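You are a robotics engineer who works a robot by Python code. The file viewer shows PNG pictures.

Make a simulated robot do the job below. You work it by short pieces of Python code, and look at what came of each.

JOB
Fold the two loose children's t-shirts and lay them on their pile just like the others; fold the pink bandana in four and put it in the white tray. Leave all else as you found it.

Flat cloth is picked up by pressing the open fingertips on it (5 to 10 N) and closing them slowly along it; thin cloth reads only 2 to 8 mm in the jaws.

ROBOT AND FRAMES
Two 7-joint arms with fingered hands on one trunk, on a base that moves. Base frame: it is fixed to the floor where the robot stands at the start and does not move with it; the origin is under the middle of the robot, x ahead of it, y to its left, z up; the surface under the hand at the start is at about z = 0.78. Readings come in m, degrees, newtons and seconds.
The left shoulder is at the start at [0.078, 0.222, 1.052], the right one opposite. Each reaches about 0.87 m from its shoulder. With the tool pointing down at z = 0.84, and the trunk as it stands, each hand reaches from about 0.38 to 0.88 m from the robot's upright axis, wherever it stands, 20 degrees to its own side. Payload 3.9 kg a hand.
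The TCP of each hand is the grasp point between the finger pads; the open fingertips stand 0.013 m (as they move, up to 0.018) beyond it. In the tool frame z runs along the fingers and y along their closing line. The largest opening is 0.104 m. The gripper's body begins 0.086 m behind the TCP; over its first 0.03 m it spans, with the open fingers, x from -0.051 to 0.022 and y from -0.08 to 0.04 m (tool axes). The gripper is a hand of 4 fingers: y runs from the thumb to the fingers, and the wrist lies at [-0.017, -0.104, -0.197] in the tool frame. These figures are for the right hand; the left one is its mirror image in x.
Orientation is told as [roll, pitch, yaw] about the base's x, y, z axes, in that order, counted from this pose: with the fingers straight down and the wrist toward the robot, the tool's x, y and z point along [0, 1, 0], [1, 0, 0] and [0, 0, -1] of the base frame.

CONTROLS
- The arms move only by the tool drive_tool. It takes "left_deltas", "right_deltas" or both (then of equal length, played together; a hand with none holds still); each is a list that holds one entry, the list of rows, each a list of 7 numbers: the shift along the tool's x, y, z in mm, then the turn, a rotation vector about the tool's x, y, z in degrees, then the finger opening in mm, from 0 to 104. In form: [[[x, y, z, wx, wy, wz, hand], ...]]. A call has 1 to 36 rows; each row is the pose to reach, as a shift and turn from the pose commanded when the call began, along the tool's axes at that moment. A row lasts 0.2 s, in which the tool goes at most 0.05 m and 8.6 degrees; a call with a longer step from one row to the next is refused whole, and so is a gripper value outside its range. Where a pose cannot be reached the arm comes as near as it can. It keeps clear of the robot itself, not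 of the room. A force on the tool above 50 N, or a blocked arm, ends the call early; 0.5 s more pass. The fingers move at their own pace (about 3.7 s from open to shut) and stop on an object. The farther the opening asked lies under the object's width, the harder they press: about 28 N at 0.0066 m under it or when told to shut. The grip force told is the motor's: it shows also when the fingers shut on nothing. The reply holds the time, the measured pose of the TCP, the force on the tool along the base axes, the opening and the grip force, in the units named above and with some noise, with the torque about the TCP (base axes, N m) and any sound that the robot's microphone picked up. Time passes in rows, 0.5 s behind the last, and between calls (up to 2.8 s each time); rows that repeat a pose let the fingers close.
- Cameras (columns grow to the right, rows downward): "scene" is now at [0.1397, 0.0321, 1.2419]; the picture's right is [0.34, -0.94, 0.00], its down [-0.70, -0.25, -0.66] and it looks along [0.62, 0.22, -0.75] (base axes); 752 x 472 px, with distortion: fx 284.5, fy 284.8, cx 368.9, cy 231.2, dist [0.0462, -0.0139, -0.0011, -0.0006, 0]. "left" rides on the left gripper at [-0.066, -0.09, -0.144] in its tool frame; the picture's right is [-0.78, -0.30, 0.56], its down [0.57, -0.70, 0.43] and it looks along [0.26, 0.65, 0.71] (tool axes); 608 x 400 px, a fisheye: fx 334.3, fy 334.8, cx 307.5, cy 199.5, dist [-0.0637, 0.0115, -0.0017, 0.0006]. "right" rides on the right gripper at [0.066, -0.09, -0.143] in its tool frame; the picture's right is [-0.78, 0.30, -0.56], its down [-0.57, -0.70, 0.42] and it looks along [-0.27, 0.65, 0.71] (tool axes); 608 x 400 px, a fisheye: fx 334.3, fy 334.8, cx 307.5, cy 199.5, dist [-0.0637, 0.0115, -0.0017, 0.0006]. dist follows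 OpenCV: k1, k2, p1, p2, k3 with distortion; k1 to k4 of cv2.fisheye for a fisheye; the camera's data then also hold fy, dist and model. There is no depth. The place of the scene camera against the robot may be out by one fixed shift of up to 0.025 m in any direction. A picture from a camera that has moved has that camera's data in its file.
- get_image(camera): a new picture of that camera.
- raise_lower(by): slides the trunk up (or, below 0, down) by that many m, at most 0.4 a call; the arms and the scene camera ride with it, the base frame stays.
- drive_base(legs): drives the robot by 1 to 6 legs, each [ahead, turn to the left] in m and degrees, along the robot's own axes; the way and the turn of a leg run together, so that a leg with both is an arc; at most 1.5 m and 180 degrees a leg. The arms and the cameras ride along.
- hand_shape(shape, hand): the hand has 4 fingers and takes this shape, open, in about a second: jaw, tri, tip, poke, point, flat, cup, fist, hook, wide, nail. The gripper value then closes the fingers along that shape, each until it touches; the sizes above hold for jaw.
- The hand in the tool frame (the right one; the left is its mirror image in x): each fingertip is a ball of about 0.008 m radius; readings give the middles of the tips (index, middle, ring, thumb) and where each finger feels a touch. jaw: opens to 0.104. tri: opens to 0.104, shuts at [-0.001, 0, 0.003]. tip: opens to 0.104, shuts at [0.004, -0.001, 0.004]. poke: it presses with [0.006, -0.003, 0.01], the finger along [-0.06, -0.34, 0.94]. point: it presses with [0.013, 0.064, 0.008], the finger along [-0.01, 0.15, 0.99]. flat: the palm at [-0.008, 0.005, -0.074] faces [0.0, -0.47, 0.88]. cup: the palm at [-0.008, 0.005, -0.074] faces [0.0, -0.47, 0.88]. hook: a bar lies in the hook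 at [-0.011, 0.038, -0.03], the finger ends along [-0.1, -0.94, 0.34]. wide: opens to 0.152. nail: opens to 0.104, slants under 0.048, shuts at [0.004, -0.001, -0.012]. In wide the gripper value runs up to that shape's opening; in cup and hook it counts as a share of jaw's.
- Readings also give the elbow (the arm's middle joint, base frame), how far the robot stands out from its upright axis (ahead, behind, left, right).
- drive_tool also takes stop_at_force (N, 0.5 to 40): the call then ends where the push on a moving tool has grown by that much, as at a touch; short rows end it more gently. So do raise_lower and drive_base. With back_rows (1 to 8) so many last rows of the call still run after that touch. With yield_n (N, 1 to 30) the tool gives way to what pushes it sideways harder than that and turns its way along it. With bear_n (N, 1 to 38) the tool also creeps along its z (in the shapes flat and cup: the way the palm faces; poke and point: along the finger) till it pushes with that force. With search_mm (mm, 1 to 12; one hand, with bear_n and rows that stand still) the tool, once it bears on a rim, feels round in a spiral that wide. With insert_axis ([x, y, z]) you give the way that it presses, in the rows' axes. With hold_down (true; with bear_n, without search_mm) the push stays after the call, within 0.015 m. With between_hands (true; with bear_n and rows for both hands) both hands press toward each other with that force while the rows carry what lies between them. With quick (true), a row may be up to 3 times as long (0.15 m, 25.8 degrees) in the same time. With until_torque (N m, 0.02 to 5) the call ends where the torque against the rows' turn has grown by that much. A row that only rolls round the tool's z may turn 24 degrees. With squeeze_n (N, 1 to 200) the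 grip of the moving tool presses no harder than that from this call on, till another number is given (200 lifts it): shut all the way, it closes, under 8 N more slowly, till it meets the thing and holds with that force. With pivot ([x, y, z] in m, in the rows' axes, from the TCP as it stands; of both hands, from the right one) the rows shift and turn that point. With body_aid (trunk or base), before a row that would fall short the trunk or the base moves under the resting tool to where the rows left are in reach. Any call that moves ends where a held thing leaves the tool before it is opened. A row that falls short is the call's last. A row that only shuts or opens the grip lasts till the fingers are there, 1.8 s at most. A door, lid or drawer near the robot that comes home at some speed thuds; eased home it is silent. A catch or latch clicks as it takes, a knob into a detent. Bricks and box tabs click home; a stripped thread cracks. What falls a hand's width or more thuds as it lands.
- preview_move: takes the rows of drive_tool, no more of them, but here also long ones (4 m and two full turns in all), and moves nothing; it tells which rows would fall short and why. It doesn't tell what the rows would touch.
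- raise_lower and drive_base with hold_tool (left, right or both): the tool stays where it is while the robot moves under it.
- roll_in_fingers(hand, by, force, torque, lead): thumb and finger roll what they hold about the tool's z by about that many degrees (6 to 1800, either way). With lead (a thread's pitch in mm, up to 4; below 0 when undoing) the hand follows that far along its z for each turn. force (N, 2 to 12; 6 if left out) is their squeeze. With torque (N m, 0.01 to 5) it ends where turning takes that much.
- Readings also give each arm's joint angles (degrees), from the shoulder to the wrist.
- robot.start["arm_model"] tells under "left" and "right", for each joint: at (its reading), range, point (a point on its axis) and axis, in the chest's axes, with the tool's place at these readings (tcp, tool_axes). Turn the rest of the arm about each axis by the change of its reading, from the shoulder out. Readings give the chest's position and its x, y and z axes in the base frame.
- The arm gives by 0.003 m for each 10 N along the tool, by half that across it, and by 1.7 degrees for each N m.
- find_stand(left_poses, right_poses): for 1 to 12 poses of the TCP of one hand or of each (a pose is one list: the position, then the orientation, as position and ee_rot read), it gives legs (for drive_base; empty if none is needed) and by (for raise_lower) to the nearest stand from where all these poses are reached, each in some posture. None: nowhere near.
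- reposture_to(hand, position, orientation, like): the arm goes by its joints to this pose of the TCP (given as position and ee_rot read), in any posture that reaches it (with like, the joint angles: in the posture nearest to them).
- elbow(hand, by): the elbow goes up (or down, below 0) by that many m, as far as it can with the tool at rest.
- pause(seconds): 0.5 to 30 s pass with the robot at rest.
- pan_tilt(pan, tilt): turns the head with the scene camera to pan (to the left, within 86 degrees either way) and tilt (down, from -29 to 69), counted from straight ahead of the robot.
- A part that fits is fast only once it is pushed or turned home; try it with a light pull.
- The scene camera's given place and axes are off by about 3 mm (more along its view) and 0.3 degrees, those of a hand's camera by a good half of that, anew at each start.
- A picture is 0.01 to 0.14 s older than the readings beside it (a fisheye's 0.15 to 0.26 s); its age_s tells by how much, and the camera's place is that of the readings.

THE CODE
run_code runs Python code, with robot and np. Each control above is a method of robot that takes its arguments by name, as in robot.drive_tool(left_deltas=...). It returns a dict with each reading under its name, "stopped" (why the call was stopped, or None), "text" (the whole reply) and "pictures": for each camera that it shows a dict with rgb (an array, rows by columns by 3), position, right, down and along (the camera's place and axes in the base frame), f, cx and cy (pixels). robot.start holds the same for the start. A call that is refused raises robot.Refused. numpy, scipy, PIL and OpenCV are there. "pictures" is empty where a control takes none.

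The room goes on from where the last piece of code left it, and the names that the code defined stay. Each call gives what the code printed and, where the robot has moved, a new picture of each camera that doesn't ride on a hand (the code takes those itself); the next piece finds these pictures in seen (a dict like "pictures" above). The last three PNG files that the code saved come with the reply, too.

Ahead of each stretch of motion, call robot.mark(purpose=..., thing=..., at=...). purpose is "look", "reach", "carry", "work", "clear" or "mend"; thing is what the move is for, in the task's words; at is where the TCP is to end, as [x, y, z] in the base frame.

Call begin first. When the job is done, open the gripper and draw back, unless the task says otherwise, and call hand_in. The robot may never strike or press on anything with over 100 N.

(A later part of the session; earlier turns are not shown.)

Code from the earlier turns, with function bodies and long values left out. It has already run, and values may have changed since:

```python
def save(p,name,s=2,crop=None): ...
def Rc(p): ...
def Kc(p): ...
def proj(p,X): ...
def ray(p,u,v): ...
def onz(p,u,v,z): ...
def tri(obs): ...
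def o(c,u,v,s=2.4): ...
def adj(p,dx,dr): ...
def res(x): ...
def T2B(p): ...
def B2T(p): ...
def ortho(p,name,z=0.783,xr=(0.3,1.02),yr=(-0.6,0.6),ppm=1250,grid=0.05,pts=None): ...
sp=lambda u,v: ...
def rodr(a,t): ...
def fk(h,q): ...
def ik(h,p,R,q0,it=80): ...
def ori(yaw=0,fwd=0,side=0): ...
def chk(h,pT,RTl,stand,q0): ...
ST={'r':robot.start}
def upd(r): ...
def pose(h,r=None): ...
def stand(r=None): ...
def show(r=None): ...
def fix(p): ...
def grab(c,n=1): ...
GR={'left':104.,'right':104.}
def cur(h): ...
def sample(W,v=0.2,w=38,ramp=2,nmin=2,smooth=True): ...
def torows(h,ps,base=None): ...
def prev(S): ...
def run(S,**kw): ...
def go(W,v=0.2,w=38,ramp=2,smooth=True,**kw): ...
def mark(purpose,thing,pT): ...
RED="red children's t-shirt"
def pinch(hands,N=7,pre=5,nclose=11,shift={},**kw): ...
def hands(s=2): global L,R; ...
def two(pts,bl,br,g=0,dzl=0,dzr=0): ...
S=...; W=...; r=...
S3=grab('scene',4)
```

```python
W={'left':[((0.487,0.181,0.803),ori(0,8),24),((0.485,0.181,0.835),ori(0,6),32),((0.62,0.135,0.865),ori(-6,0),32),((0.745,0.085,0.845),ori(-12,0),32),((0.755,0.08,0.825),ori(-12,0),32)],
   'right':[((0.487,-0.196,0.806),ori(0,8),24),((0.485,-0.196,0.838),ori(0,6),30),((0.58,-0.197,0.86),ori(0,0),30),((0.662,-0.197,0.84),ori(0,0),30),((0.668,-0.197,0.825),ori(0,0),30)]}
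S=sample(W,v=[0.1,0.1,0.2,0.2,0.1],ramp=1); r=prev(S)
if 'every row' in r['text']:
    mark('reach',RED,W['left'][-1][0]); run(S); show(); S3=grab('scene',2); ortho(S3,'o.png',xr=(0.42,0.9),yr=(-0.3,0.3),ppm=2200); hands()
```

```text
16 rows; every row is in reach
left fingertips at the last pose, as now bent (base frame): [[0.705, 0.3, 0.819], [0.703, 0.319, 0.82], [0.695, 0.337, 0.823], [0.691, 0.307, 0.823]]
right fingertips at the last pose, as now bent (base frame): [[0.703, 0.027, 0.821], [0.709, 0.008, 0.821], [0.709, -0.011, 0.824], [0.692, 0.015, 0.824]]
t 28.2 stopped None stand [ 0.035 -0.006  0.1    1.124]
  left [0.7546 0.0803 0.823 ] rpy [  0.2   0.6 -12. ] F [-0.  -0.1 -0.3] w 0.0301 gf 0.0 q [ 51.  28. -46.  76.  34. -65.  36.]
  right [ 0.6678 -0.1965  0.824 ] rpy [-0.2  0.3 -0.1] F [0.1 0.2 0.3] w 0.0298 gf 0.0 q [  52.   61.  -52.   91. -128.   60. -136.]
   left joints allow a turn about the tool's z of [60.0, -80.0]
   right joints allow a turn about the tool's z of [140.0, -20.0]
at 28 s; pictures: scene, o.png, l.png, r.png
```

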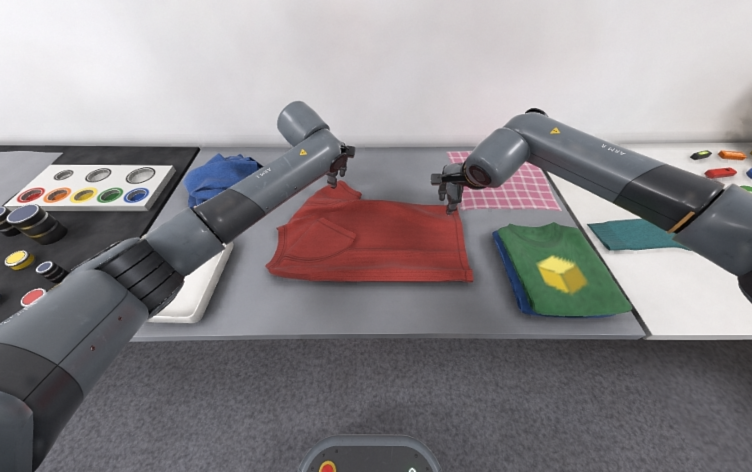

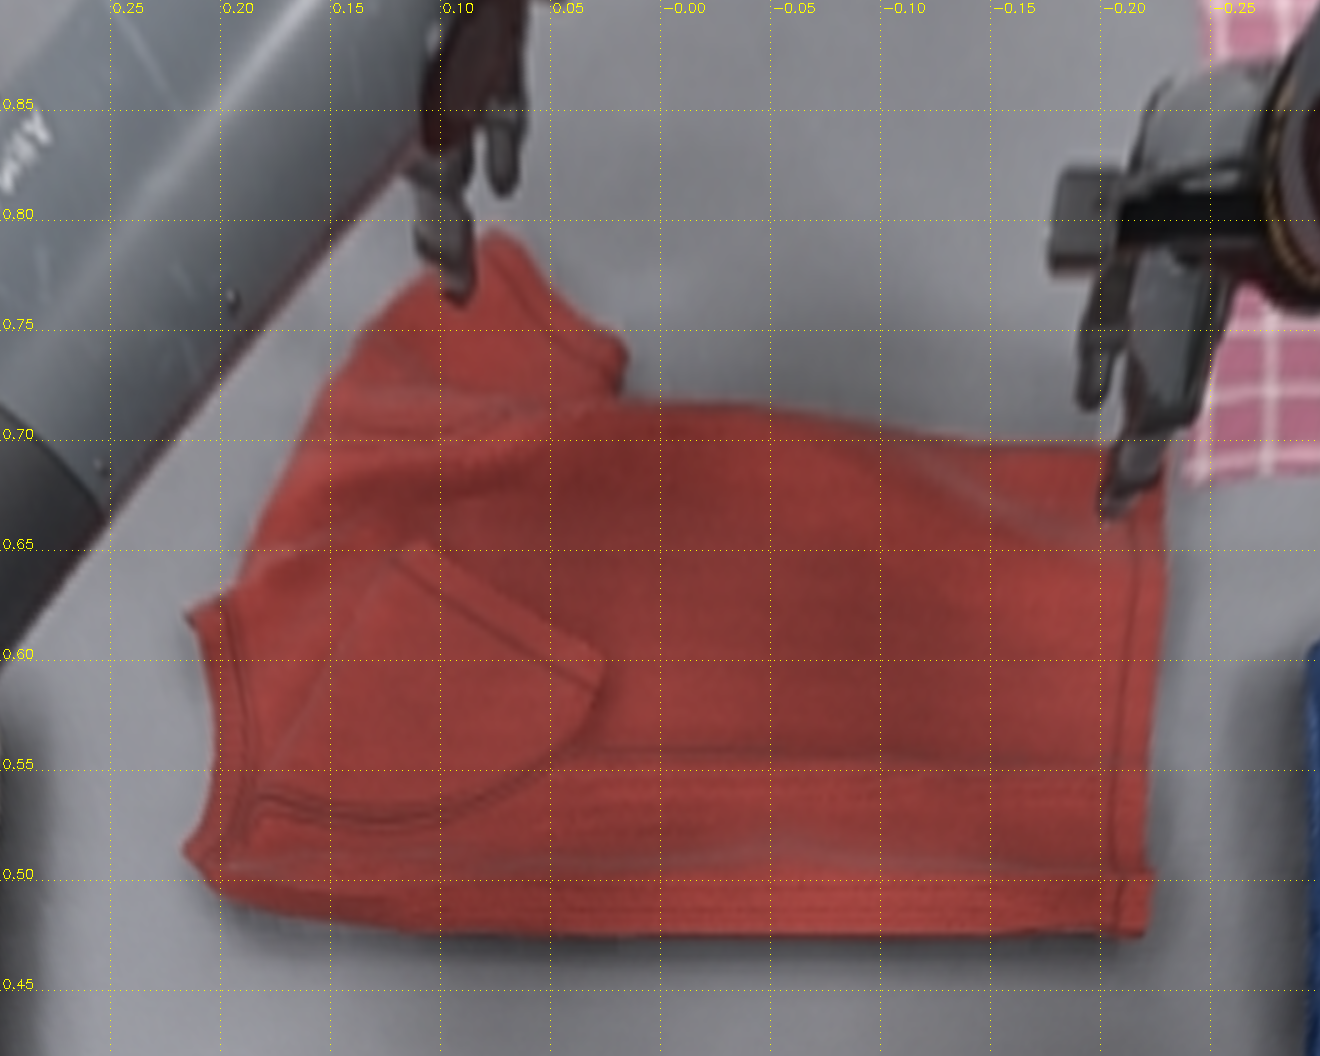

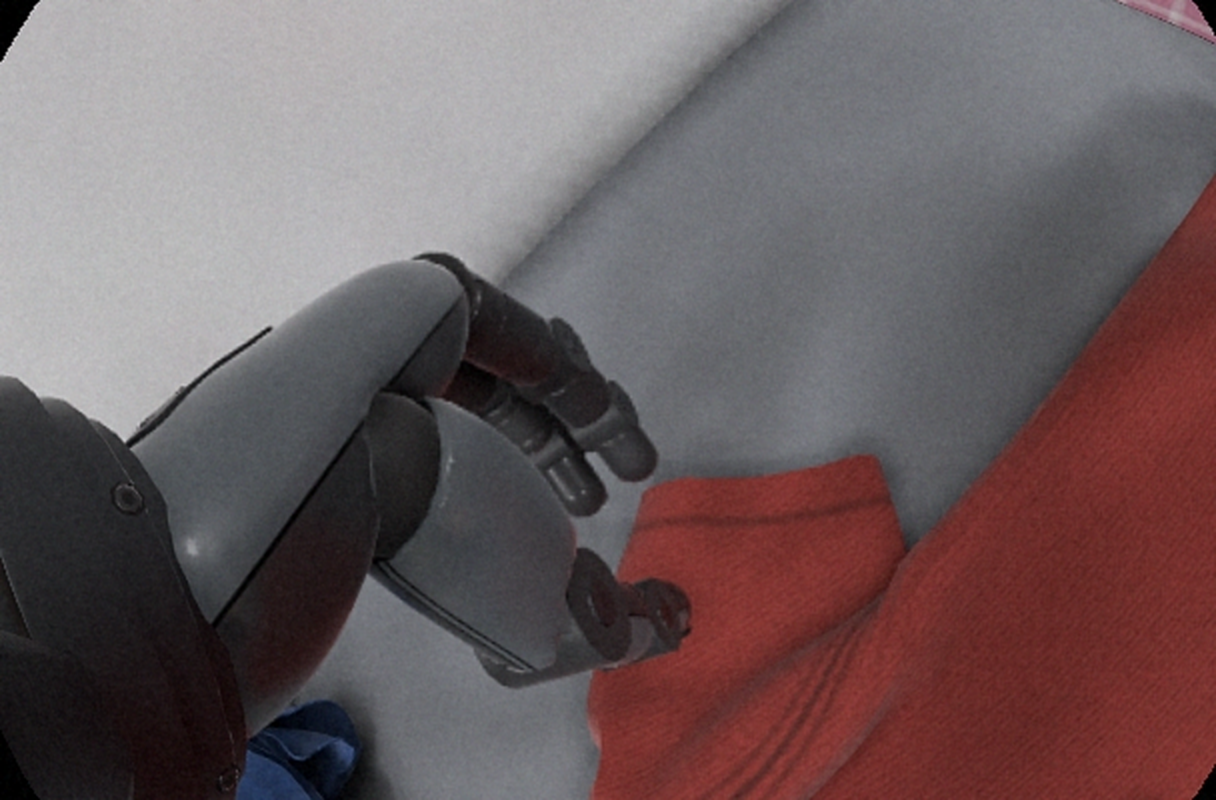

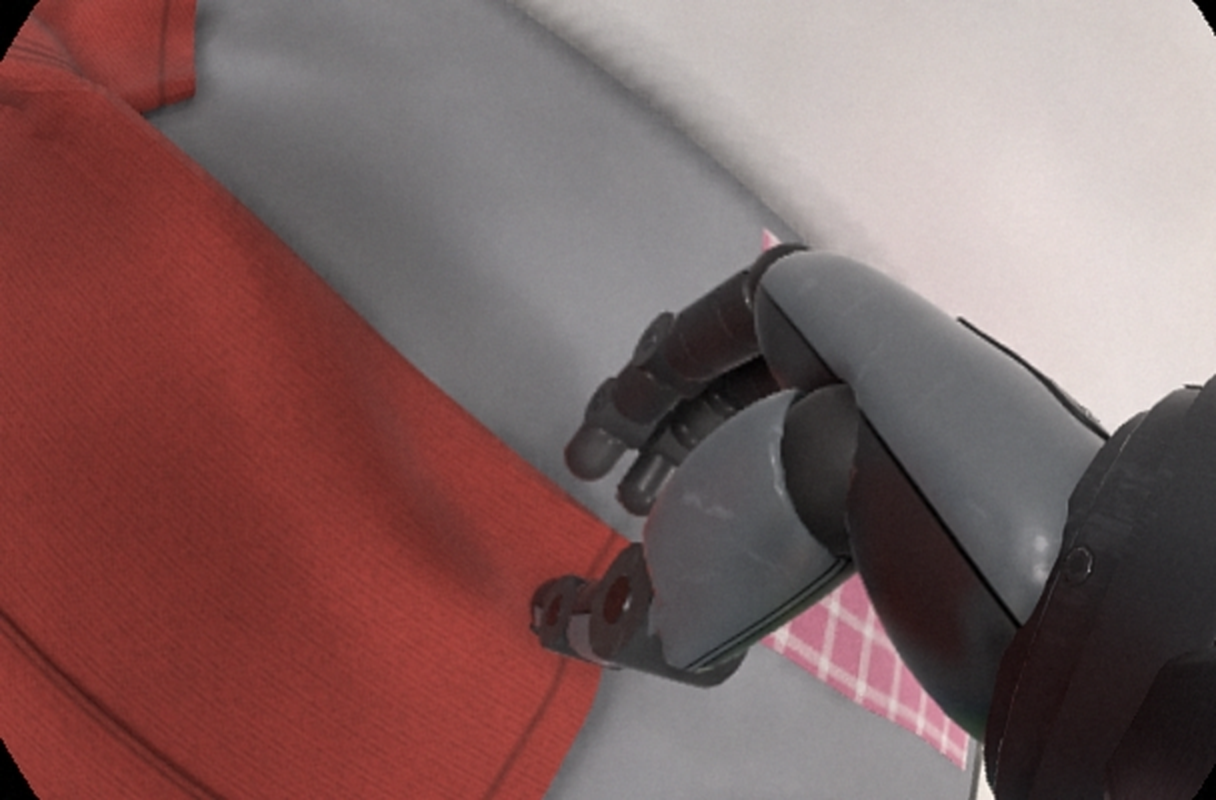

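```python
def tips(h):
    p,Rr=pose(h); return [p+Rr@np.array(t) for t in ST['r'][h+'_fingertips']]
def hv(h,z=0.784,w=0.12,n=2,name=None):
    c=grab(h,n); p,_=pose(h); a=round(p[0],2); b=round(p[1],2)
    ortho(c,name or h[0]+'o.png',z=z,xr=(a-w,a+w),yr=(b-w*1.3,b+w*1.3),ppm=420/w,grid=0.02,pts=tips(h)); return c
L=hv('left'); R=hv('right'); print(tips('left'),tips('right'))
```

```text
[array([0.775 , 0.0668, 0.8189]), array([0.7794, 0.0863, 0.8187]), array([0.7851, 0.1065, 0.8226]), array([0.7309, 0.0853, 0.8203])] [array([ 0.6904, -0.1879,  0.8203]), array([ 0.6906, -0.208 ,  0.8197]), array([ 0.6908, -0.2277,  0.8236]), array([ 0.644 , -0.1969,  0.821 ])]
at 28 s; pictures: lo.png, ro.png
```

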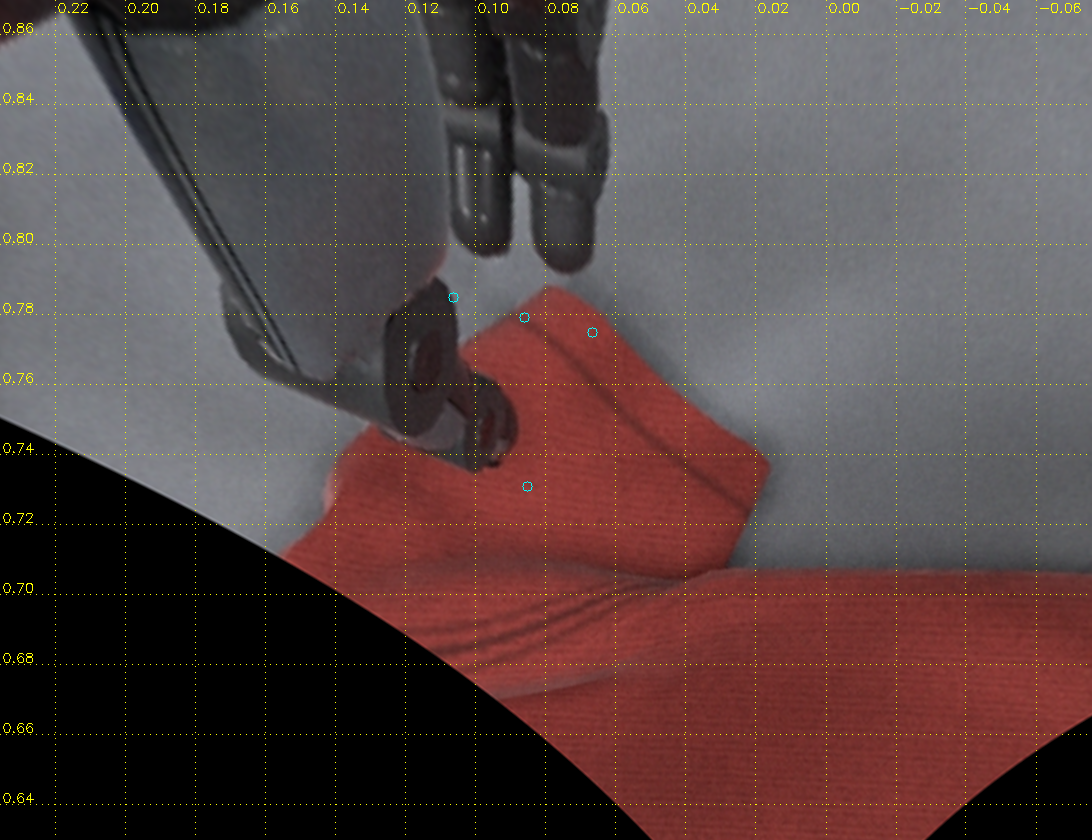

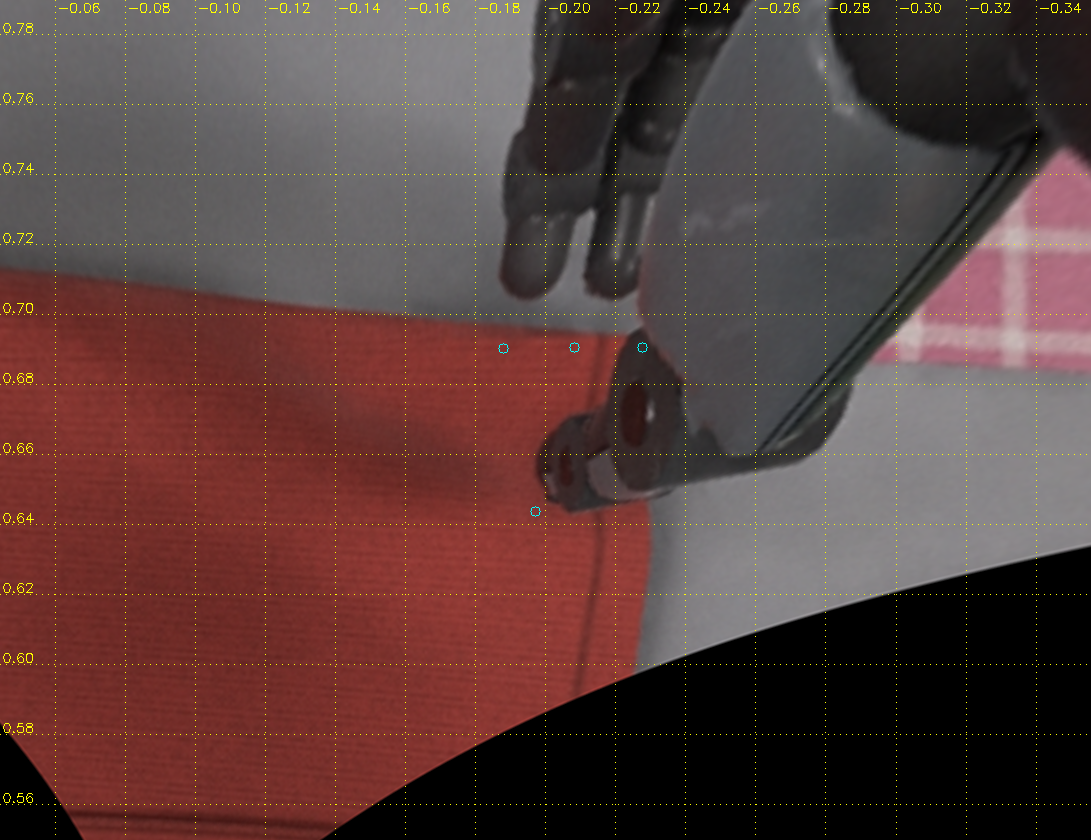

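```python
def pinch(hands,N=7,pre=4,nclose=8,shift={},ns=3,**kw):
    D={}
    for h in hands:
        g=GR[h]; p,R=pose(h); d=1000*R.T@np.array(shift.get(h,(0,0,0)),float)
        rows=[[*map(float,d*min(1,(i+1)/ns)),0,0,0,g] for i in range(pre)]+[[*map(float,d),0,0,0,float(g*(1-(i+1)/nclose))] for i in range(nclose)]
        D[h+'_deltas']=[rows]
    r=upd(robot.drive_tool(**D,bear_n=N,**kw))
    for h in hands: GR[h]=0.
    return r
mark('reach',RED,(0.751,0.08,0.792))
r=pinch(['left','right'],shift={'left':(-0.004,0,-0.02),'right':(0.001,0,-0.016)}); show(); hands()
S3=grab('scene',2); ortho(S3,'o.png',xr=(0.42,0.9),yr=(-0.3,0.3),ppm=2200)
```

```text
t 32.1 stopped None stand [ 0.032 -0.006  0.1    1.124]
  left [0.7504 0.0795 0.7904] rpy [  0.1  -0.3 -12. ] F [-0.1 -0.1  7.1] w 0.0086 gf 28.5 q [ 48.  27. -47.  74.  31. -61.  37.]
  right [ 0.6685 -0.1968  0.7957] rpy [ 0.1 -0.3 -0.1] F [0.2 0.7 7.8] w 0.009 gf 27.9 q [  50.   59.  -54.   89. -130.   56. -135.]
   left_mean force [0.49, 0.12, 5.54]
   right_mean force [0.22, 0.29, 5.72]
   left joints allow a turn about the tool's z of [60.0, -80.0]
   right joints allow a turn about the tool's z of [130.0, -20.0]
at 32 s; pictures: scene, l.png, r.png, o.png
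```

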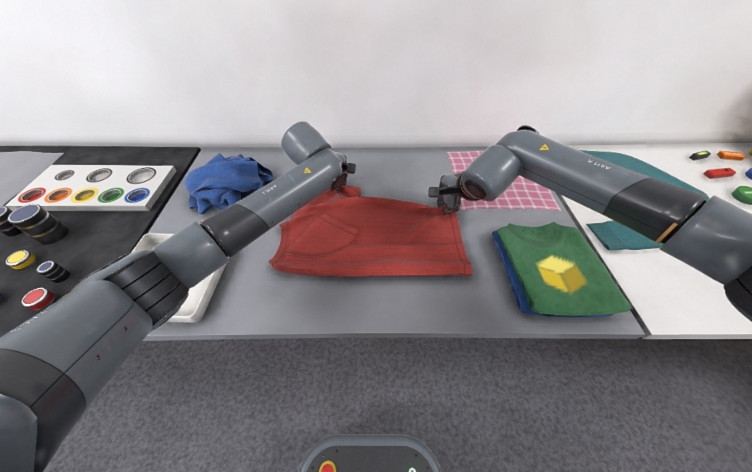

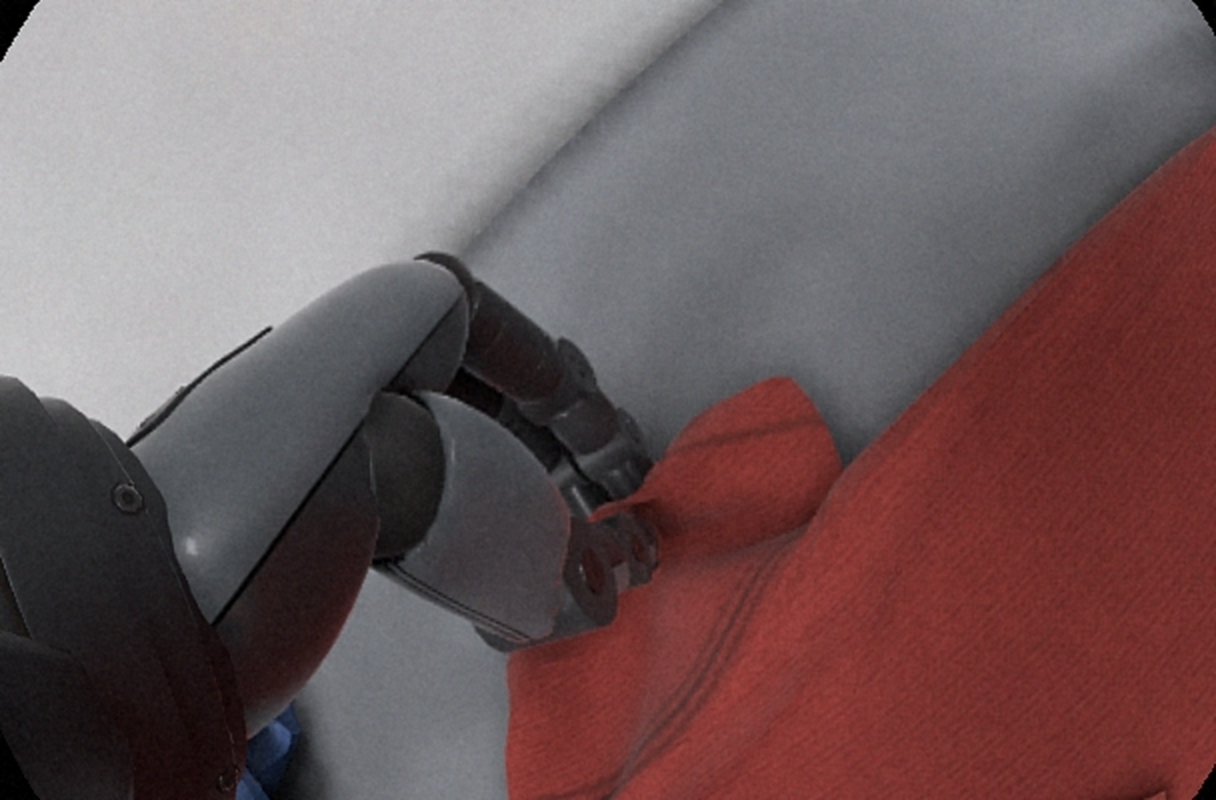

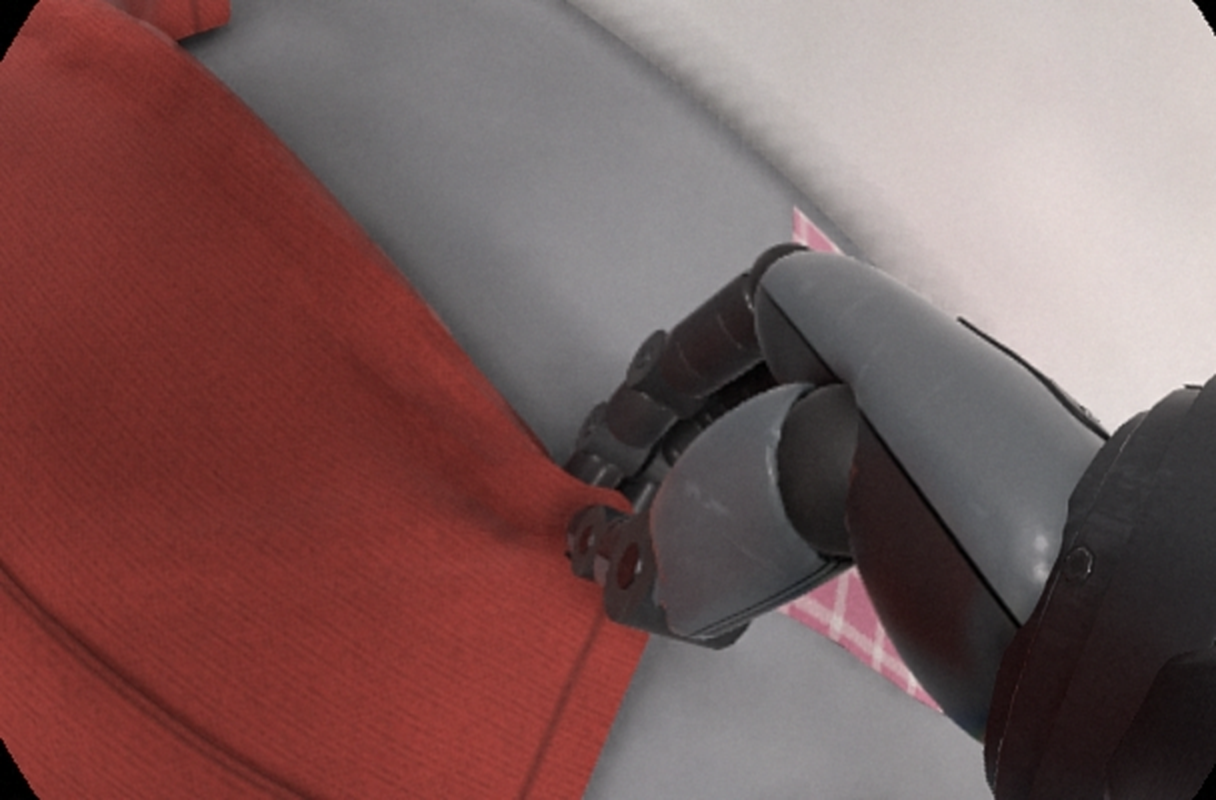

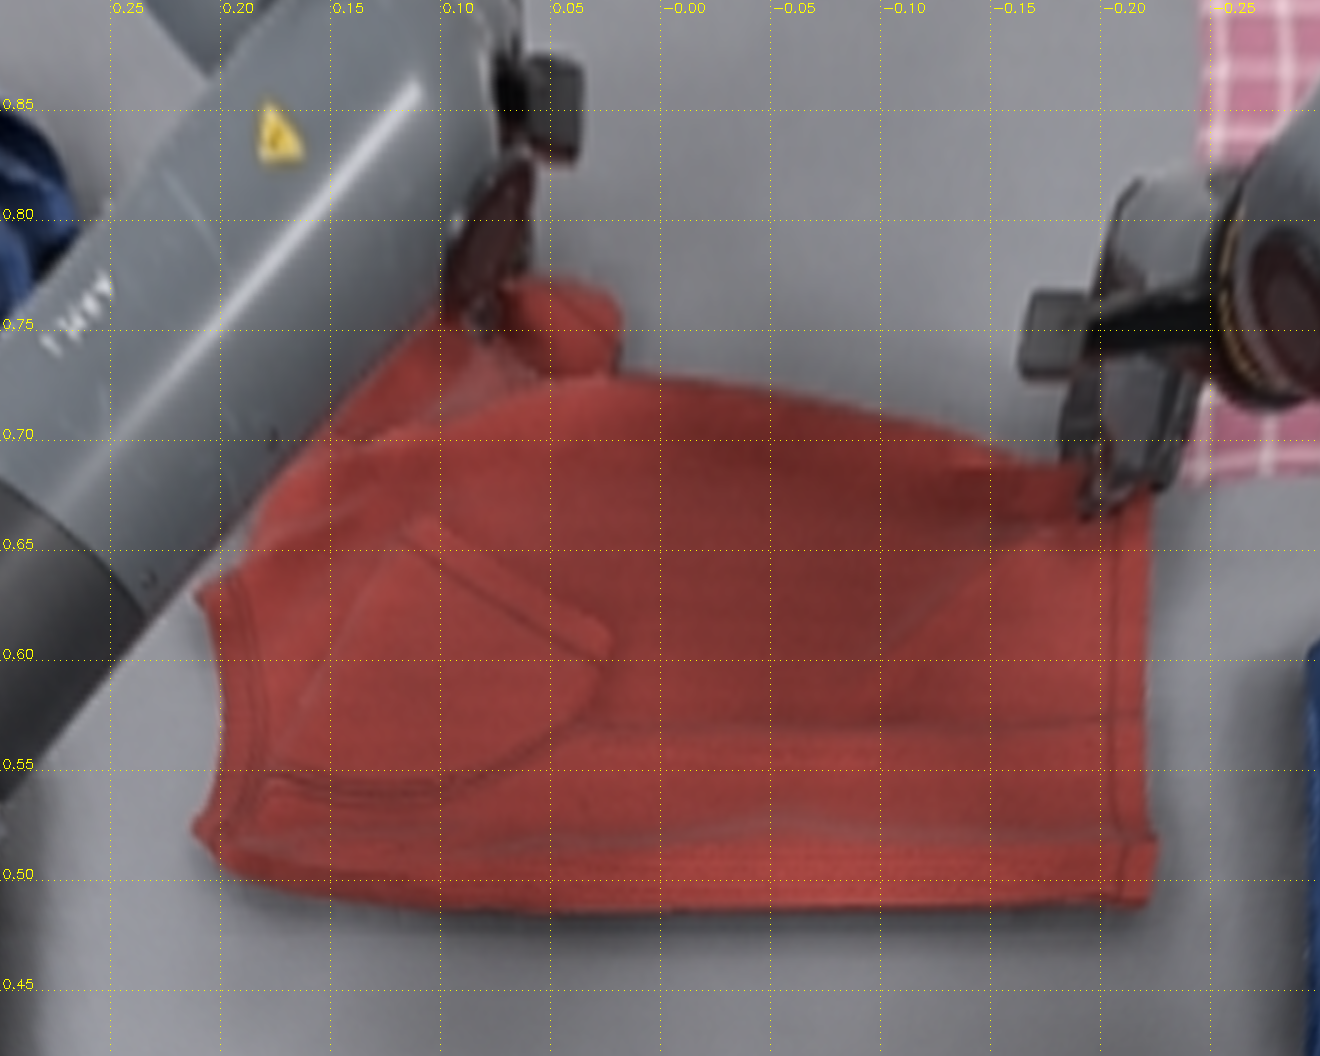

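```python
W={'left':[((0.748,0.088,0.83),ori(-9,0),0),((0.72,0.10,0.88),ori(-5,5),0),((0.665,0.11,0.905),ori(0,12),0)],
   'right':[((0.669,-0.197,0.812),ori(0,0),0),((0.664,-0.198,0.826),ori(0,5),0),((0.653,-0.199,0.834),ori(0,12),0)]}
S=sample(W,v=0.08,ramp=1); r=prev(S)
if 'every row' in r['text']:
    mark('work',RED,(0.555,0.11,0.81)); run(S); show(); S3=grab('scene',2); save(S3,'s.png',5,(240,120,520,300)); hands()
```

```text
11 rows; every row is in reach
left fingertips at the last pose, as now bent (base frame): [[0.614, 0.305, 0.899], [0.608, 0.323, 0.899], [0.599, 0.34, 0.902], [0.597, 0.308, 0.899]]
right fingertips at the last pose, as now bent (base frame): [[0.693, 0.021, 0.829], [0.698, 0.003, 0.829], [0.701, -0.016, 0.831], [0.681, 0.009, 0.83]]
t 34.7 stopped None stand [ 0.034 -0.006  0.1    1.124]
  left [0.666  0.1103 0.8998] rpy [  0.4 -11.6  -0.4] F [ 0.1 -1.8 -0.8] w 0.0032 gf 27.8 q [ 36.  39. -40. 112.  15. -79.  56.]
  right [ 0.6532 -0.1995  0.8296] rpy [  0.  -11.3   0.1] F [-0.1  2.   0.7] w 0.0067 gf 28.5 q [  46.   67.  -51.  104. -142.   54. -123.]
   left joints allow a turn about the tool's z of [230.0, -60.0]
   right joints allow a turn about the tool's z of [350.0, -30.0]
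at 35 s; pictures: scene, s.png, l.png, r.png
```

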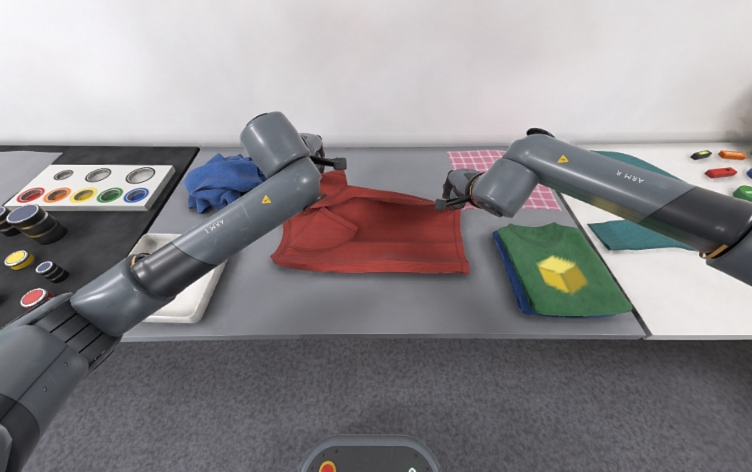

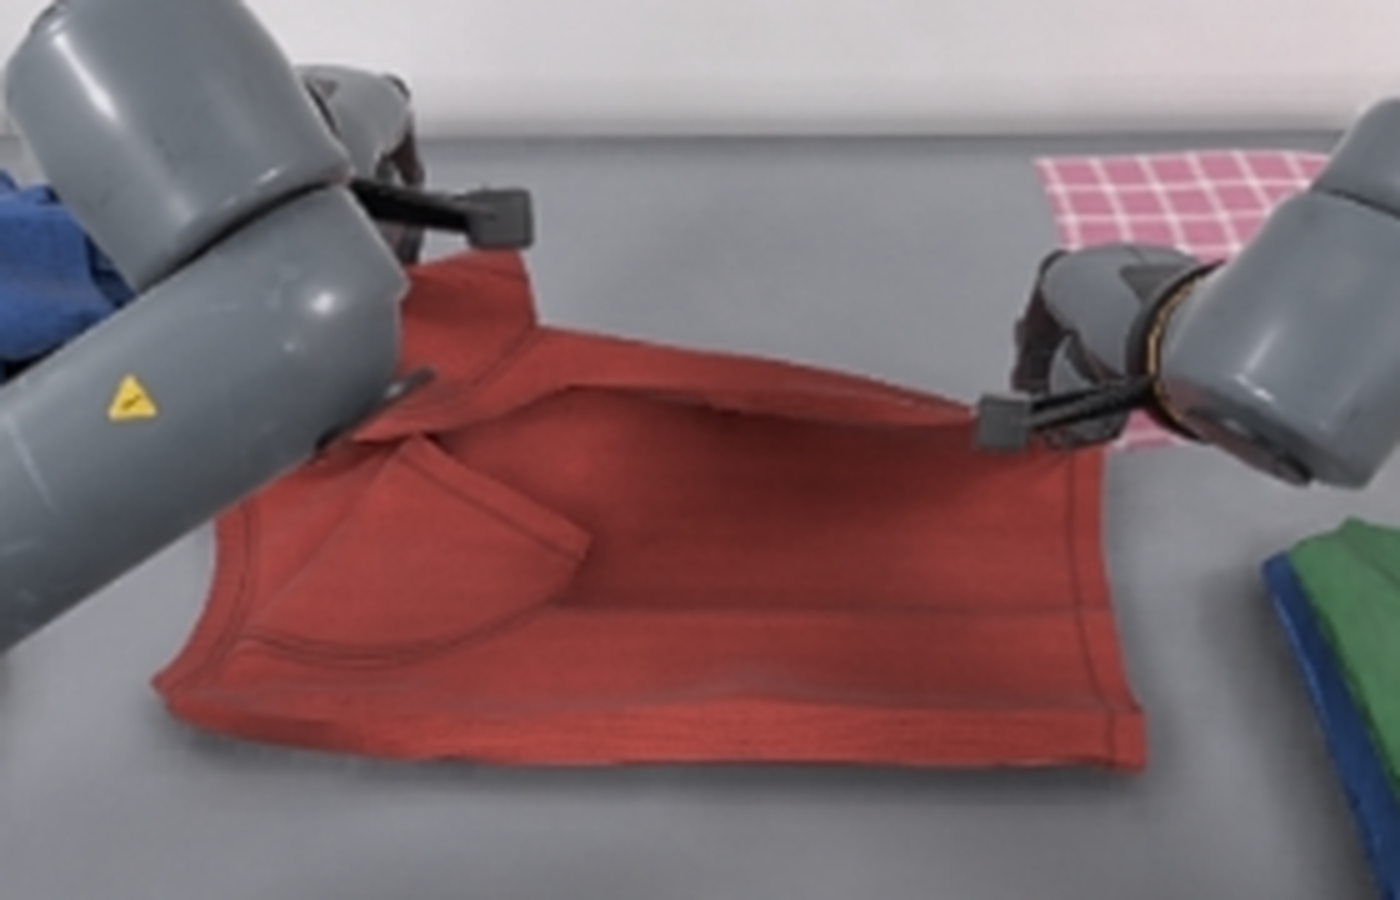

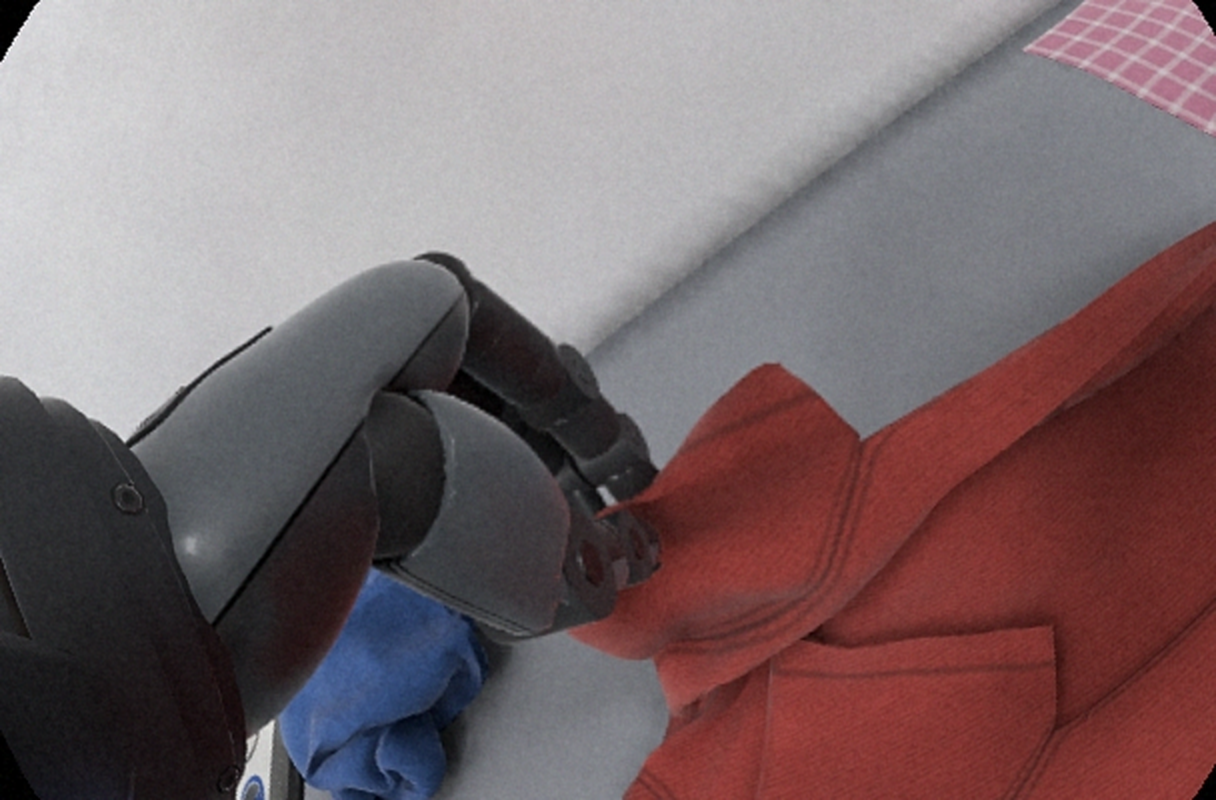

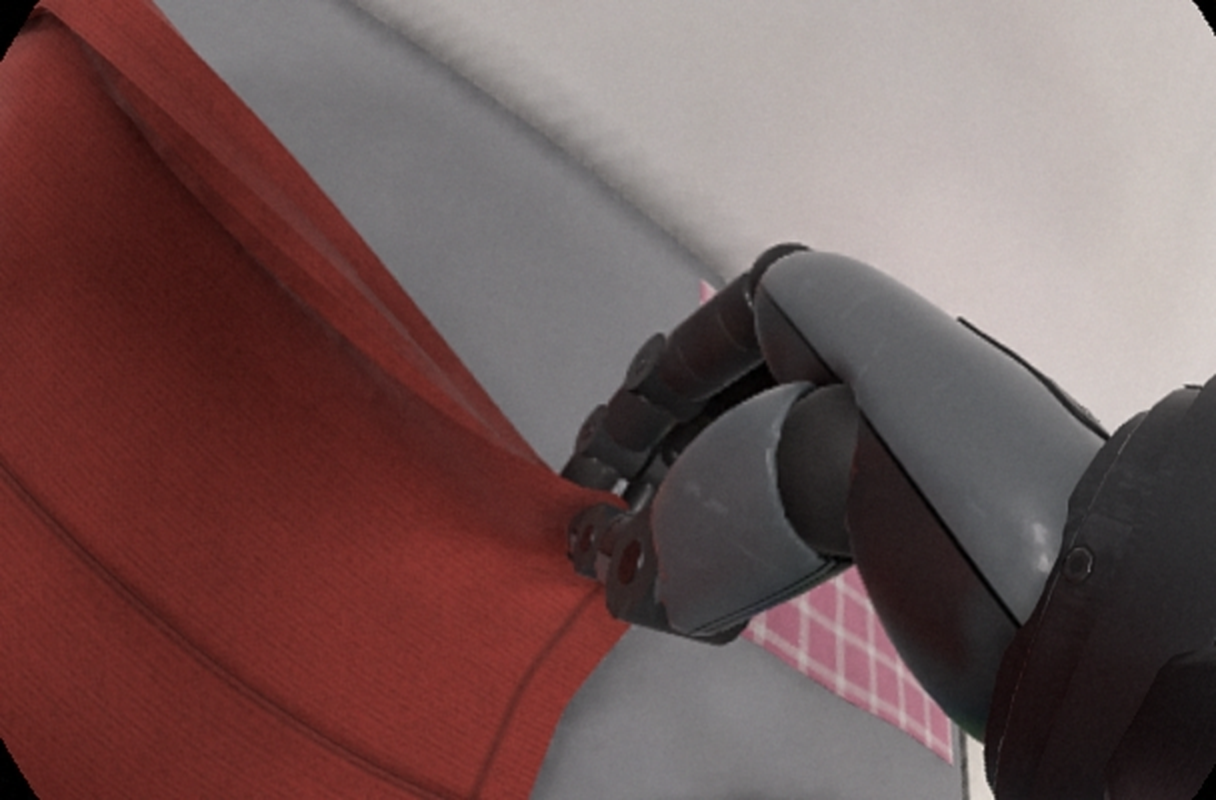

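```python
W={'left':[((0.615,0.106,0.882),ori(0,17),0),((0.58,0.104,0.845),ori(0,22),0),((0.562,0.104,0.818),ori(0,24),0)],
   'right':[((0.638,-0.196,0.828),ori(0,15),0),((0.626,-0.195,0.82),ori(0,18),0),((0.618,-0.195,0.812),ori(0,20),0)]}
S=sample(W,v=0.07,ramp=1); r=prev(S)
if 'every row' in r['text']:
    run(S); show(); S3=grab('scene',2); ortho(S3,'o.png',z=0.79,xr=(0.42,0.8),yr=(-0.3,0.3),ppm=2200); hands()
```

```text
11 rows; every row is in reach
left fingertips at the last pose, as now bent (base frame): [[0.517, 0.266, 0.819], [0.511, 0.284, 0.819], [0.499, 0.3, 0.819], [0.5, 0.269, 0.816]]
right fingertips at the last pose, as now bent (base frame): [[0.658, 0.015, 0.813], [0.663, -0.004, 0.813], [0.663, -0.024, 0.814], [0.646, 0.003, 0.812]]
t 37.3 stopped None stand [ 0.035 -0.006  0.1    1.124]
  left [0.5618 0.1028 0.8183] rpy [ -0.3 -23.8   0.2] F [ 0.2 -0.1 -0.5] w 0.0032 gf 28.6 q [ 12.  44. -51. 124. -21. -68.  73.]
  right [ 0.6186 -0.195   0.8115] rpy [  0.1 -20.1  -0.1] F [-0.2  0.3  0.3] w 0.0064 gf 27.8 q [  37.   69.  -50.  116. -162.   54. -108.]
   left joints allow a turn about the tool's z of [90.0, -90.0]
   right joints allow a turn about the tool's z of [350.0, -40.0]
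at 38 s; pictures: scene, o.png, l.png, r.png
```

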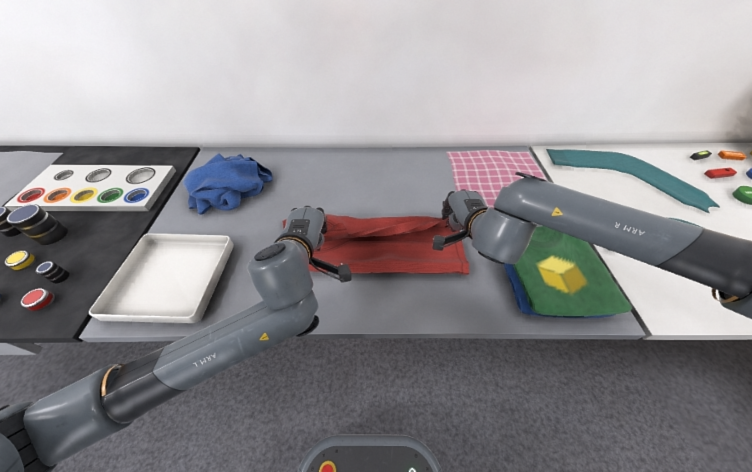

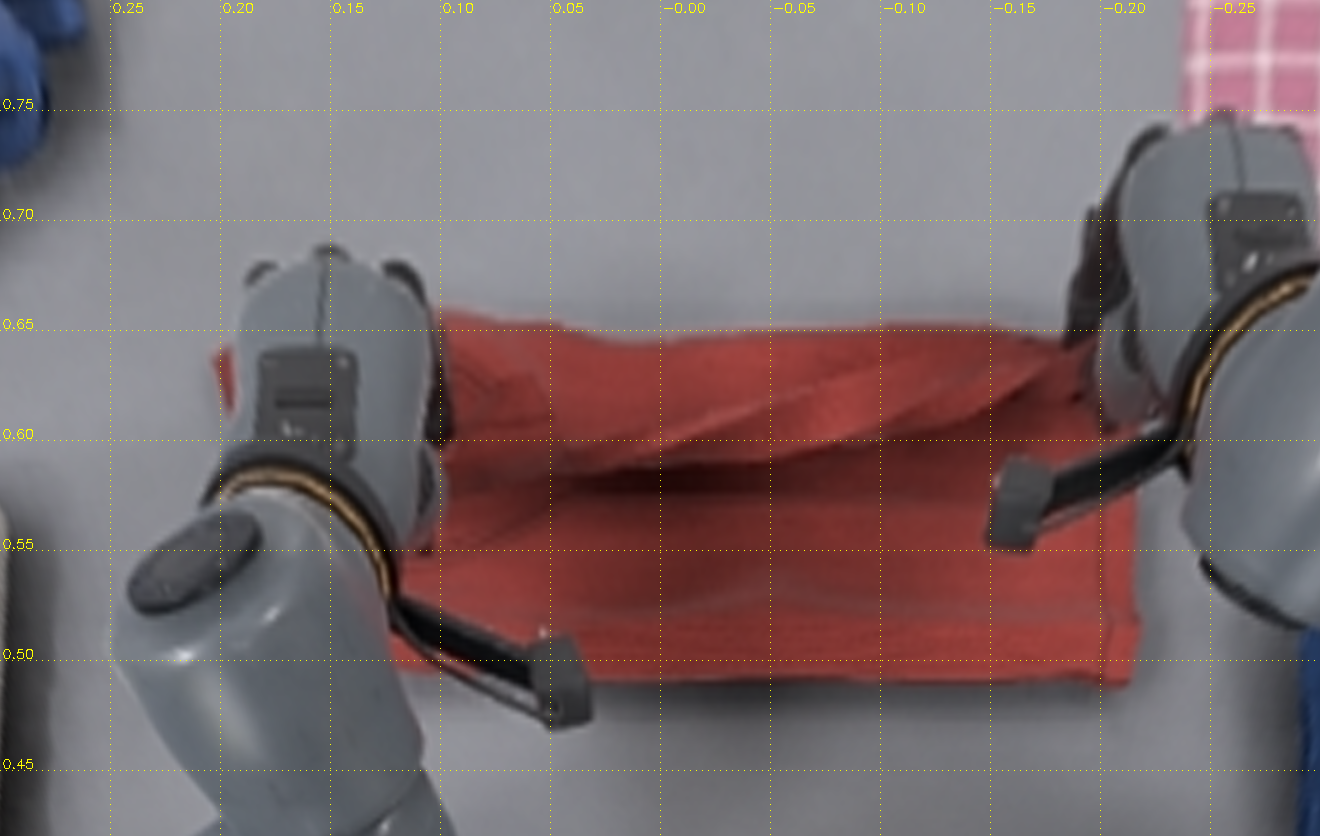

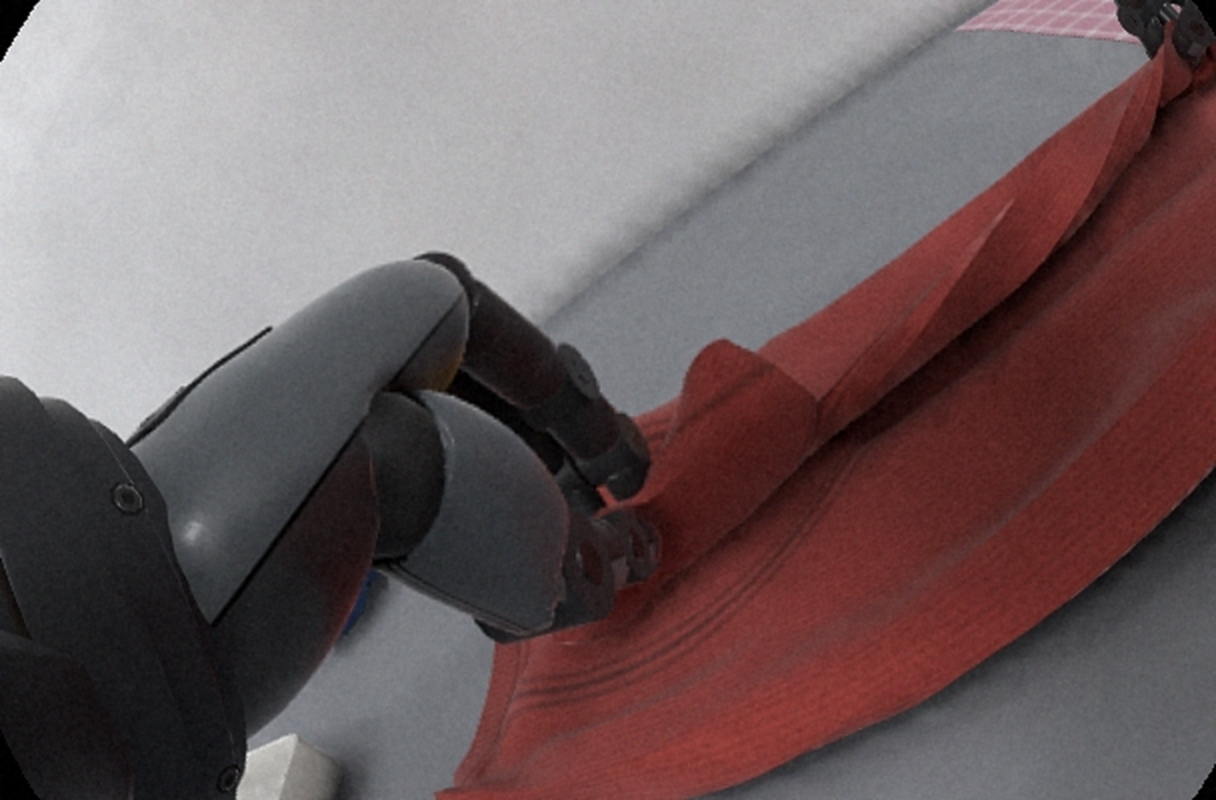

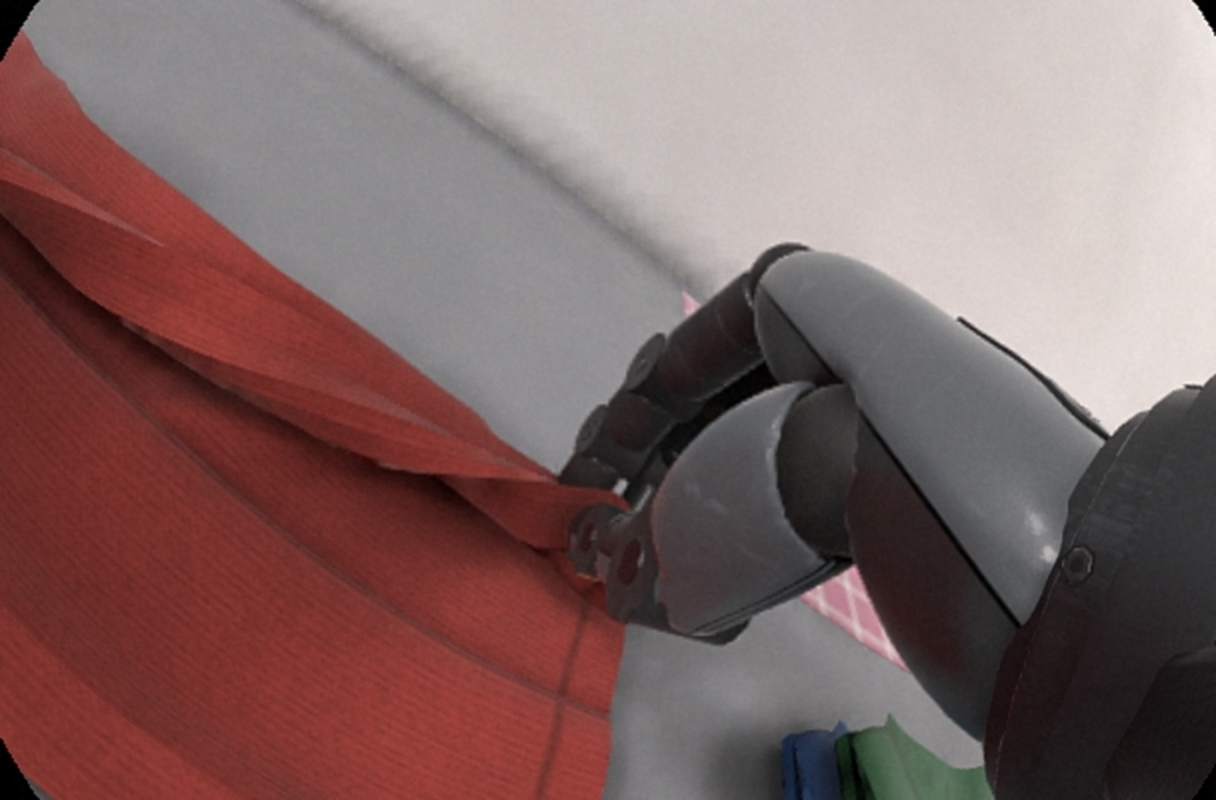

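```python
W={'left':[((0.556,0.104,0.816),ori(0,18),20),((0.535,0.104,0.816),ori(0,10),32)],
   'right':[((0.614,-0.195,0.813),ori(0,14),20),((0.598,-0.195,0.814),ori(0,6),32)]}
S=sample(W,v=0.05,ramp=1); r=prev(S)
if 'every row' in r['text']:
    run(S); show(); S3=grab('scene',2); ortho(S3,'o.png',z=0.79,xr=(0.42,0.8),yr=(-0.3,0.3),ppm=2200); hands()
```

```text
7 rows; every row is in reach
left fingertips at the last pose, as now bent (base frame): [[0.491, 0.259, 0.814], [0.485, 0.277, 0.814], [0.473, 0.293, 0.816], [0.474, 0.262, 0.814]]
right fingertips at the last pose, as now bent (base frame): [[0.638, 0.008, 0.812], [0.643, -0.01, 0.812], [0.644, -0.03, 0.815], [0.627, -0.004, 0.815]]
t 39.8 stopped None stand [ 0.035 -0.006  0.1    1.124]
  left [0.5352 0.1049 0.816 ] rpy [  0.1 -10.    0. ] F [ 0.2  0.4 -0.6] w 0.0304 gf 0.1 q [ 15.  43. -48. 129.  -3. -79.  65.]
  right [ 0.598  -0.1954  0.8145] rpy [-0.3 -5.9  0. ] F [-0.1  0.1  0. ] w 0.0307 gf 0.0 q [  43.   70.  -52.  112. -140.   59. -120.]
   left joints allow a turn about the tool's z of [260.0, -70.0]
   right joints allow a turn about the tool's z of [350.0, -30.0]
at 40 s; pictures: scene, o.png, l.png, r.png
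```

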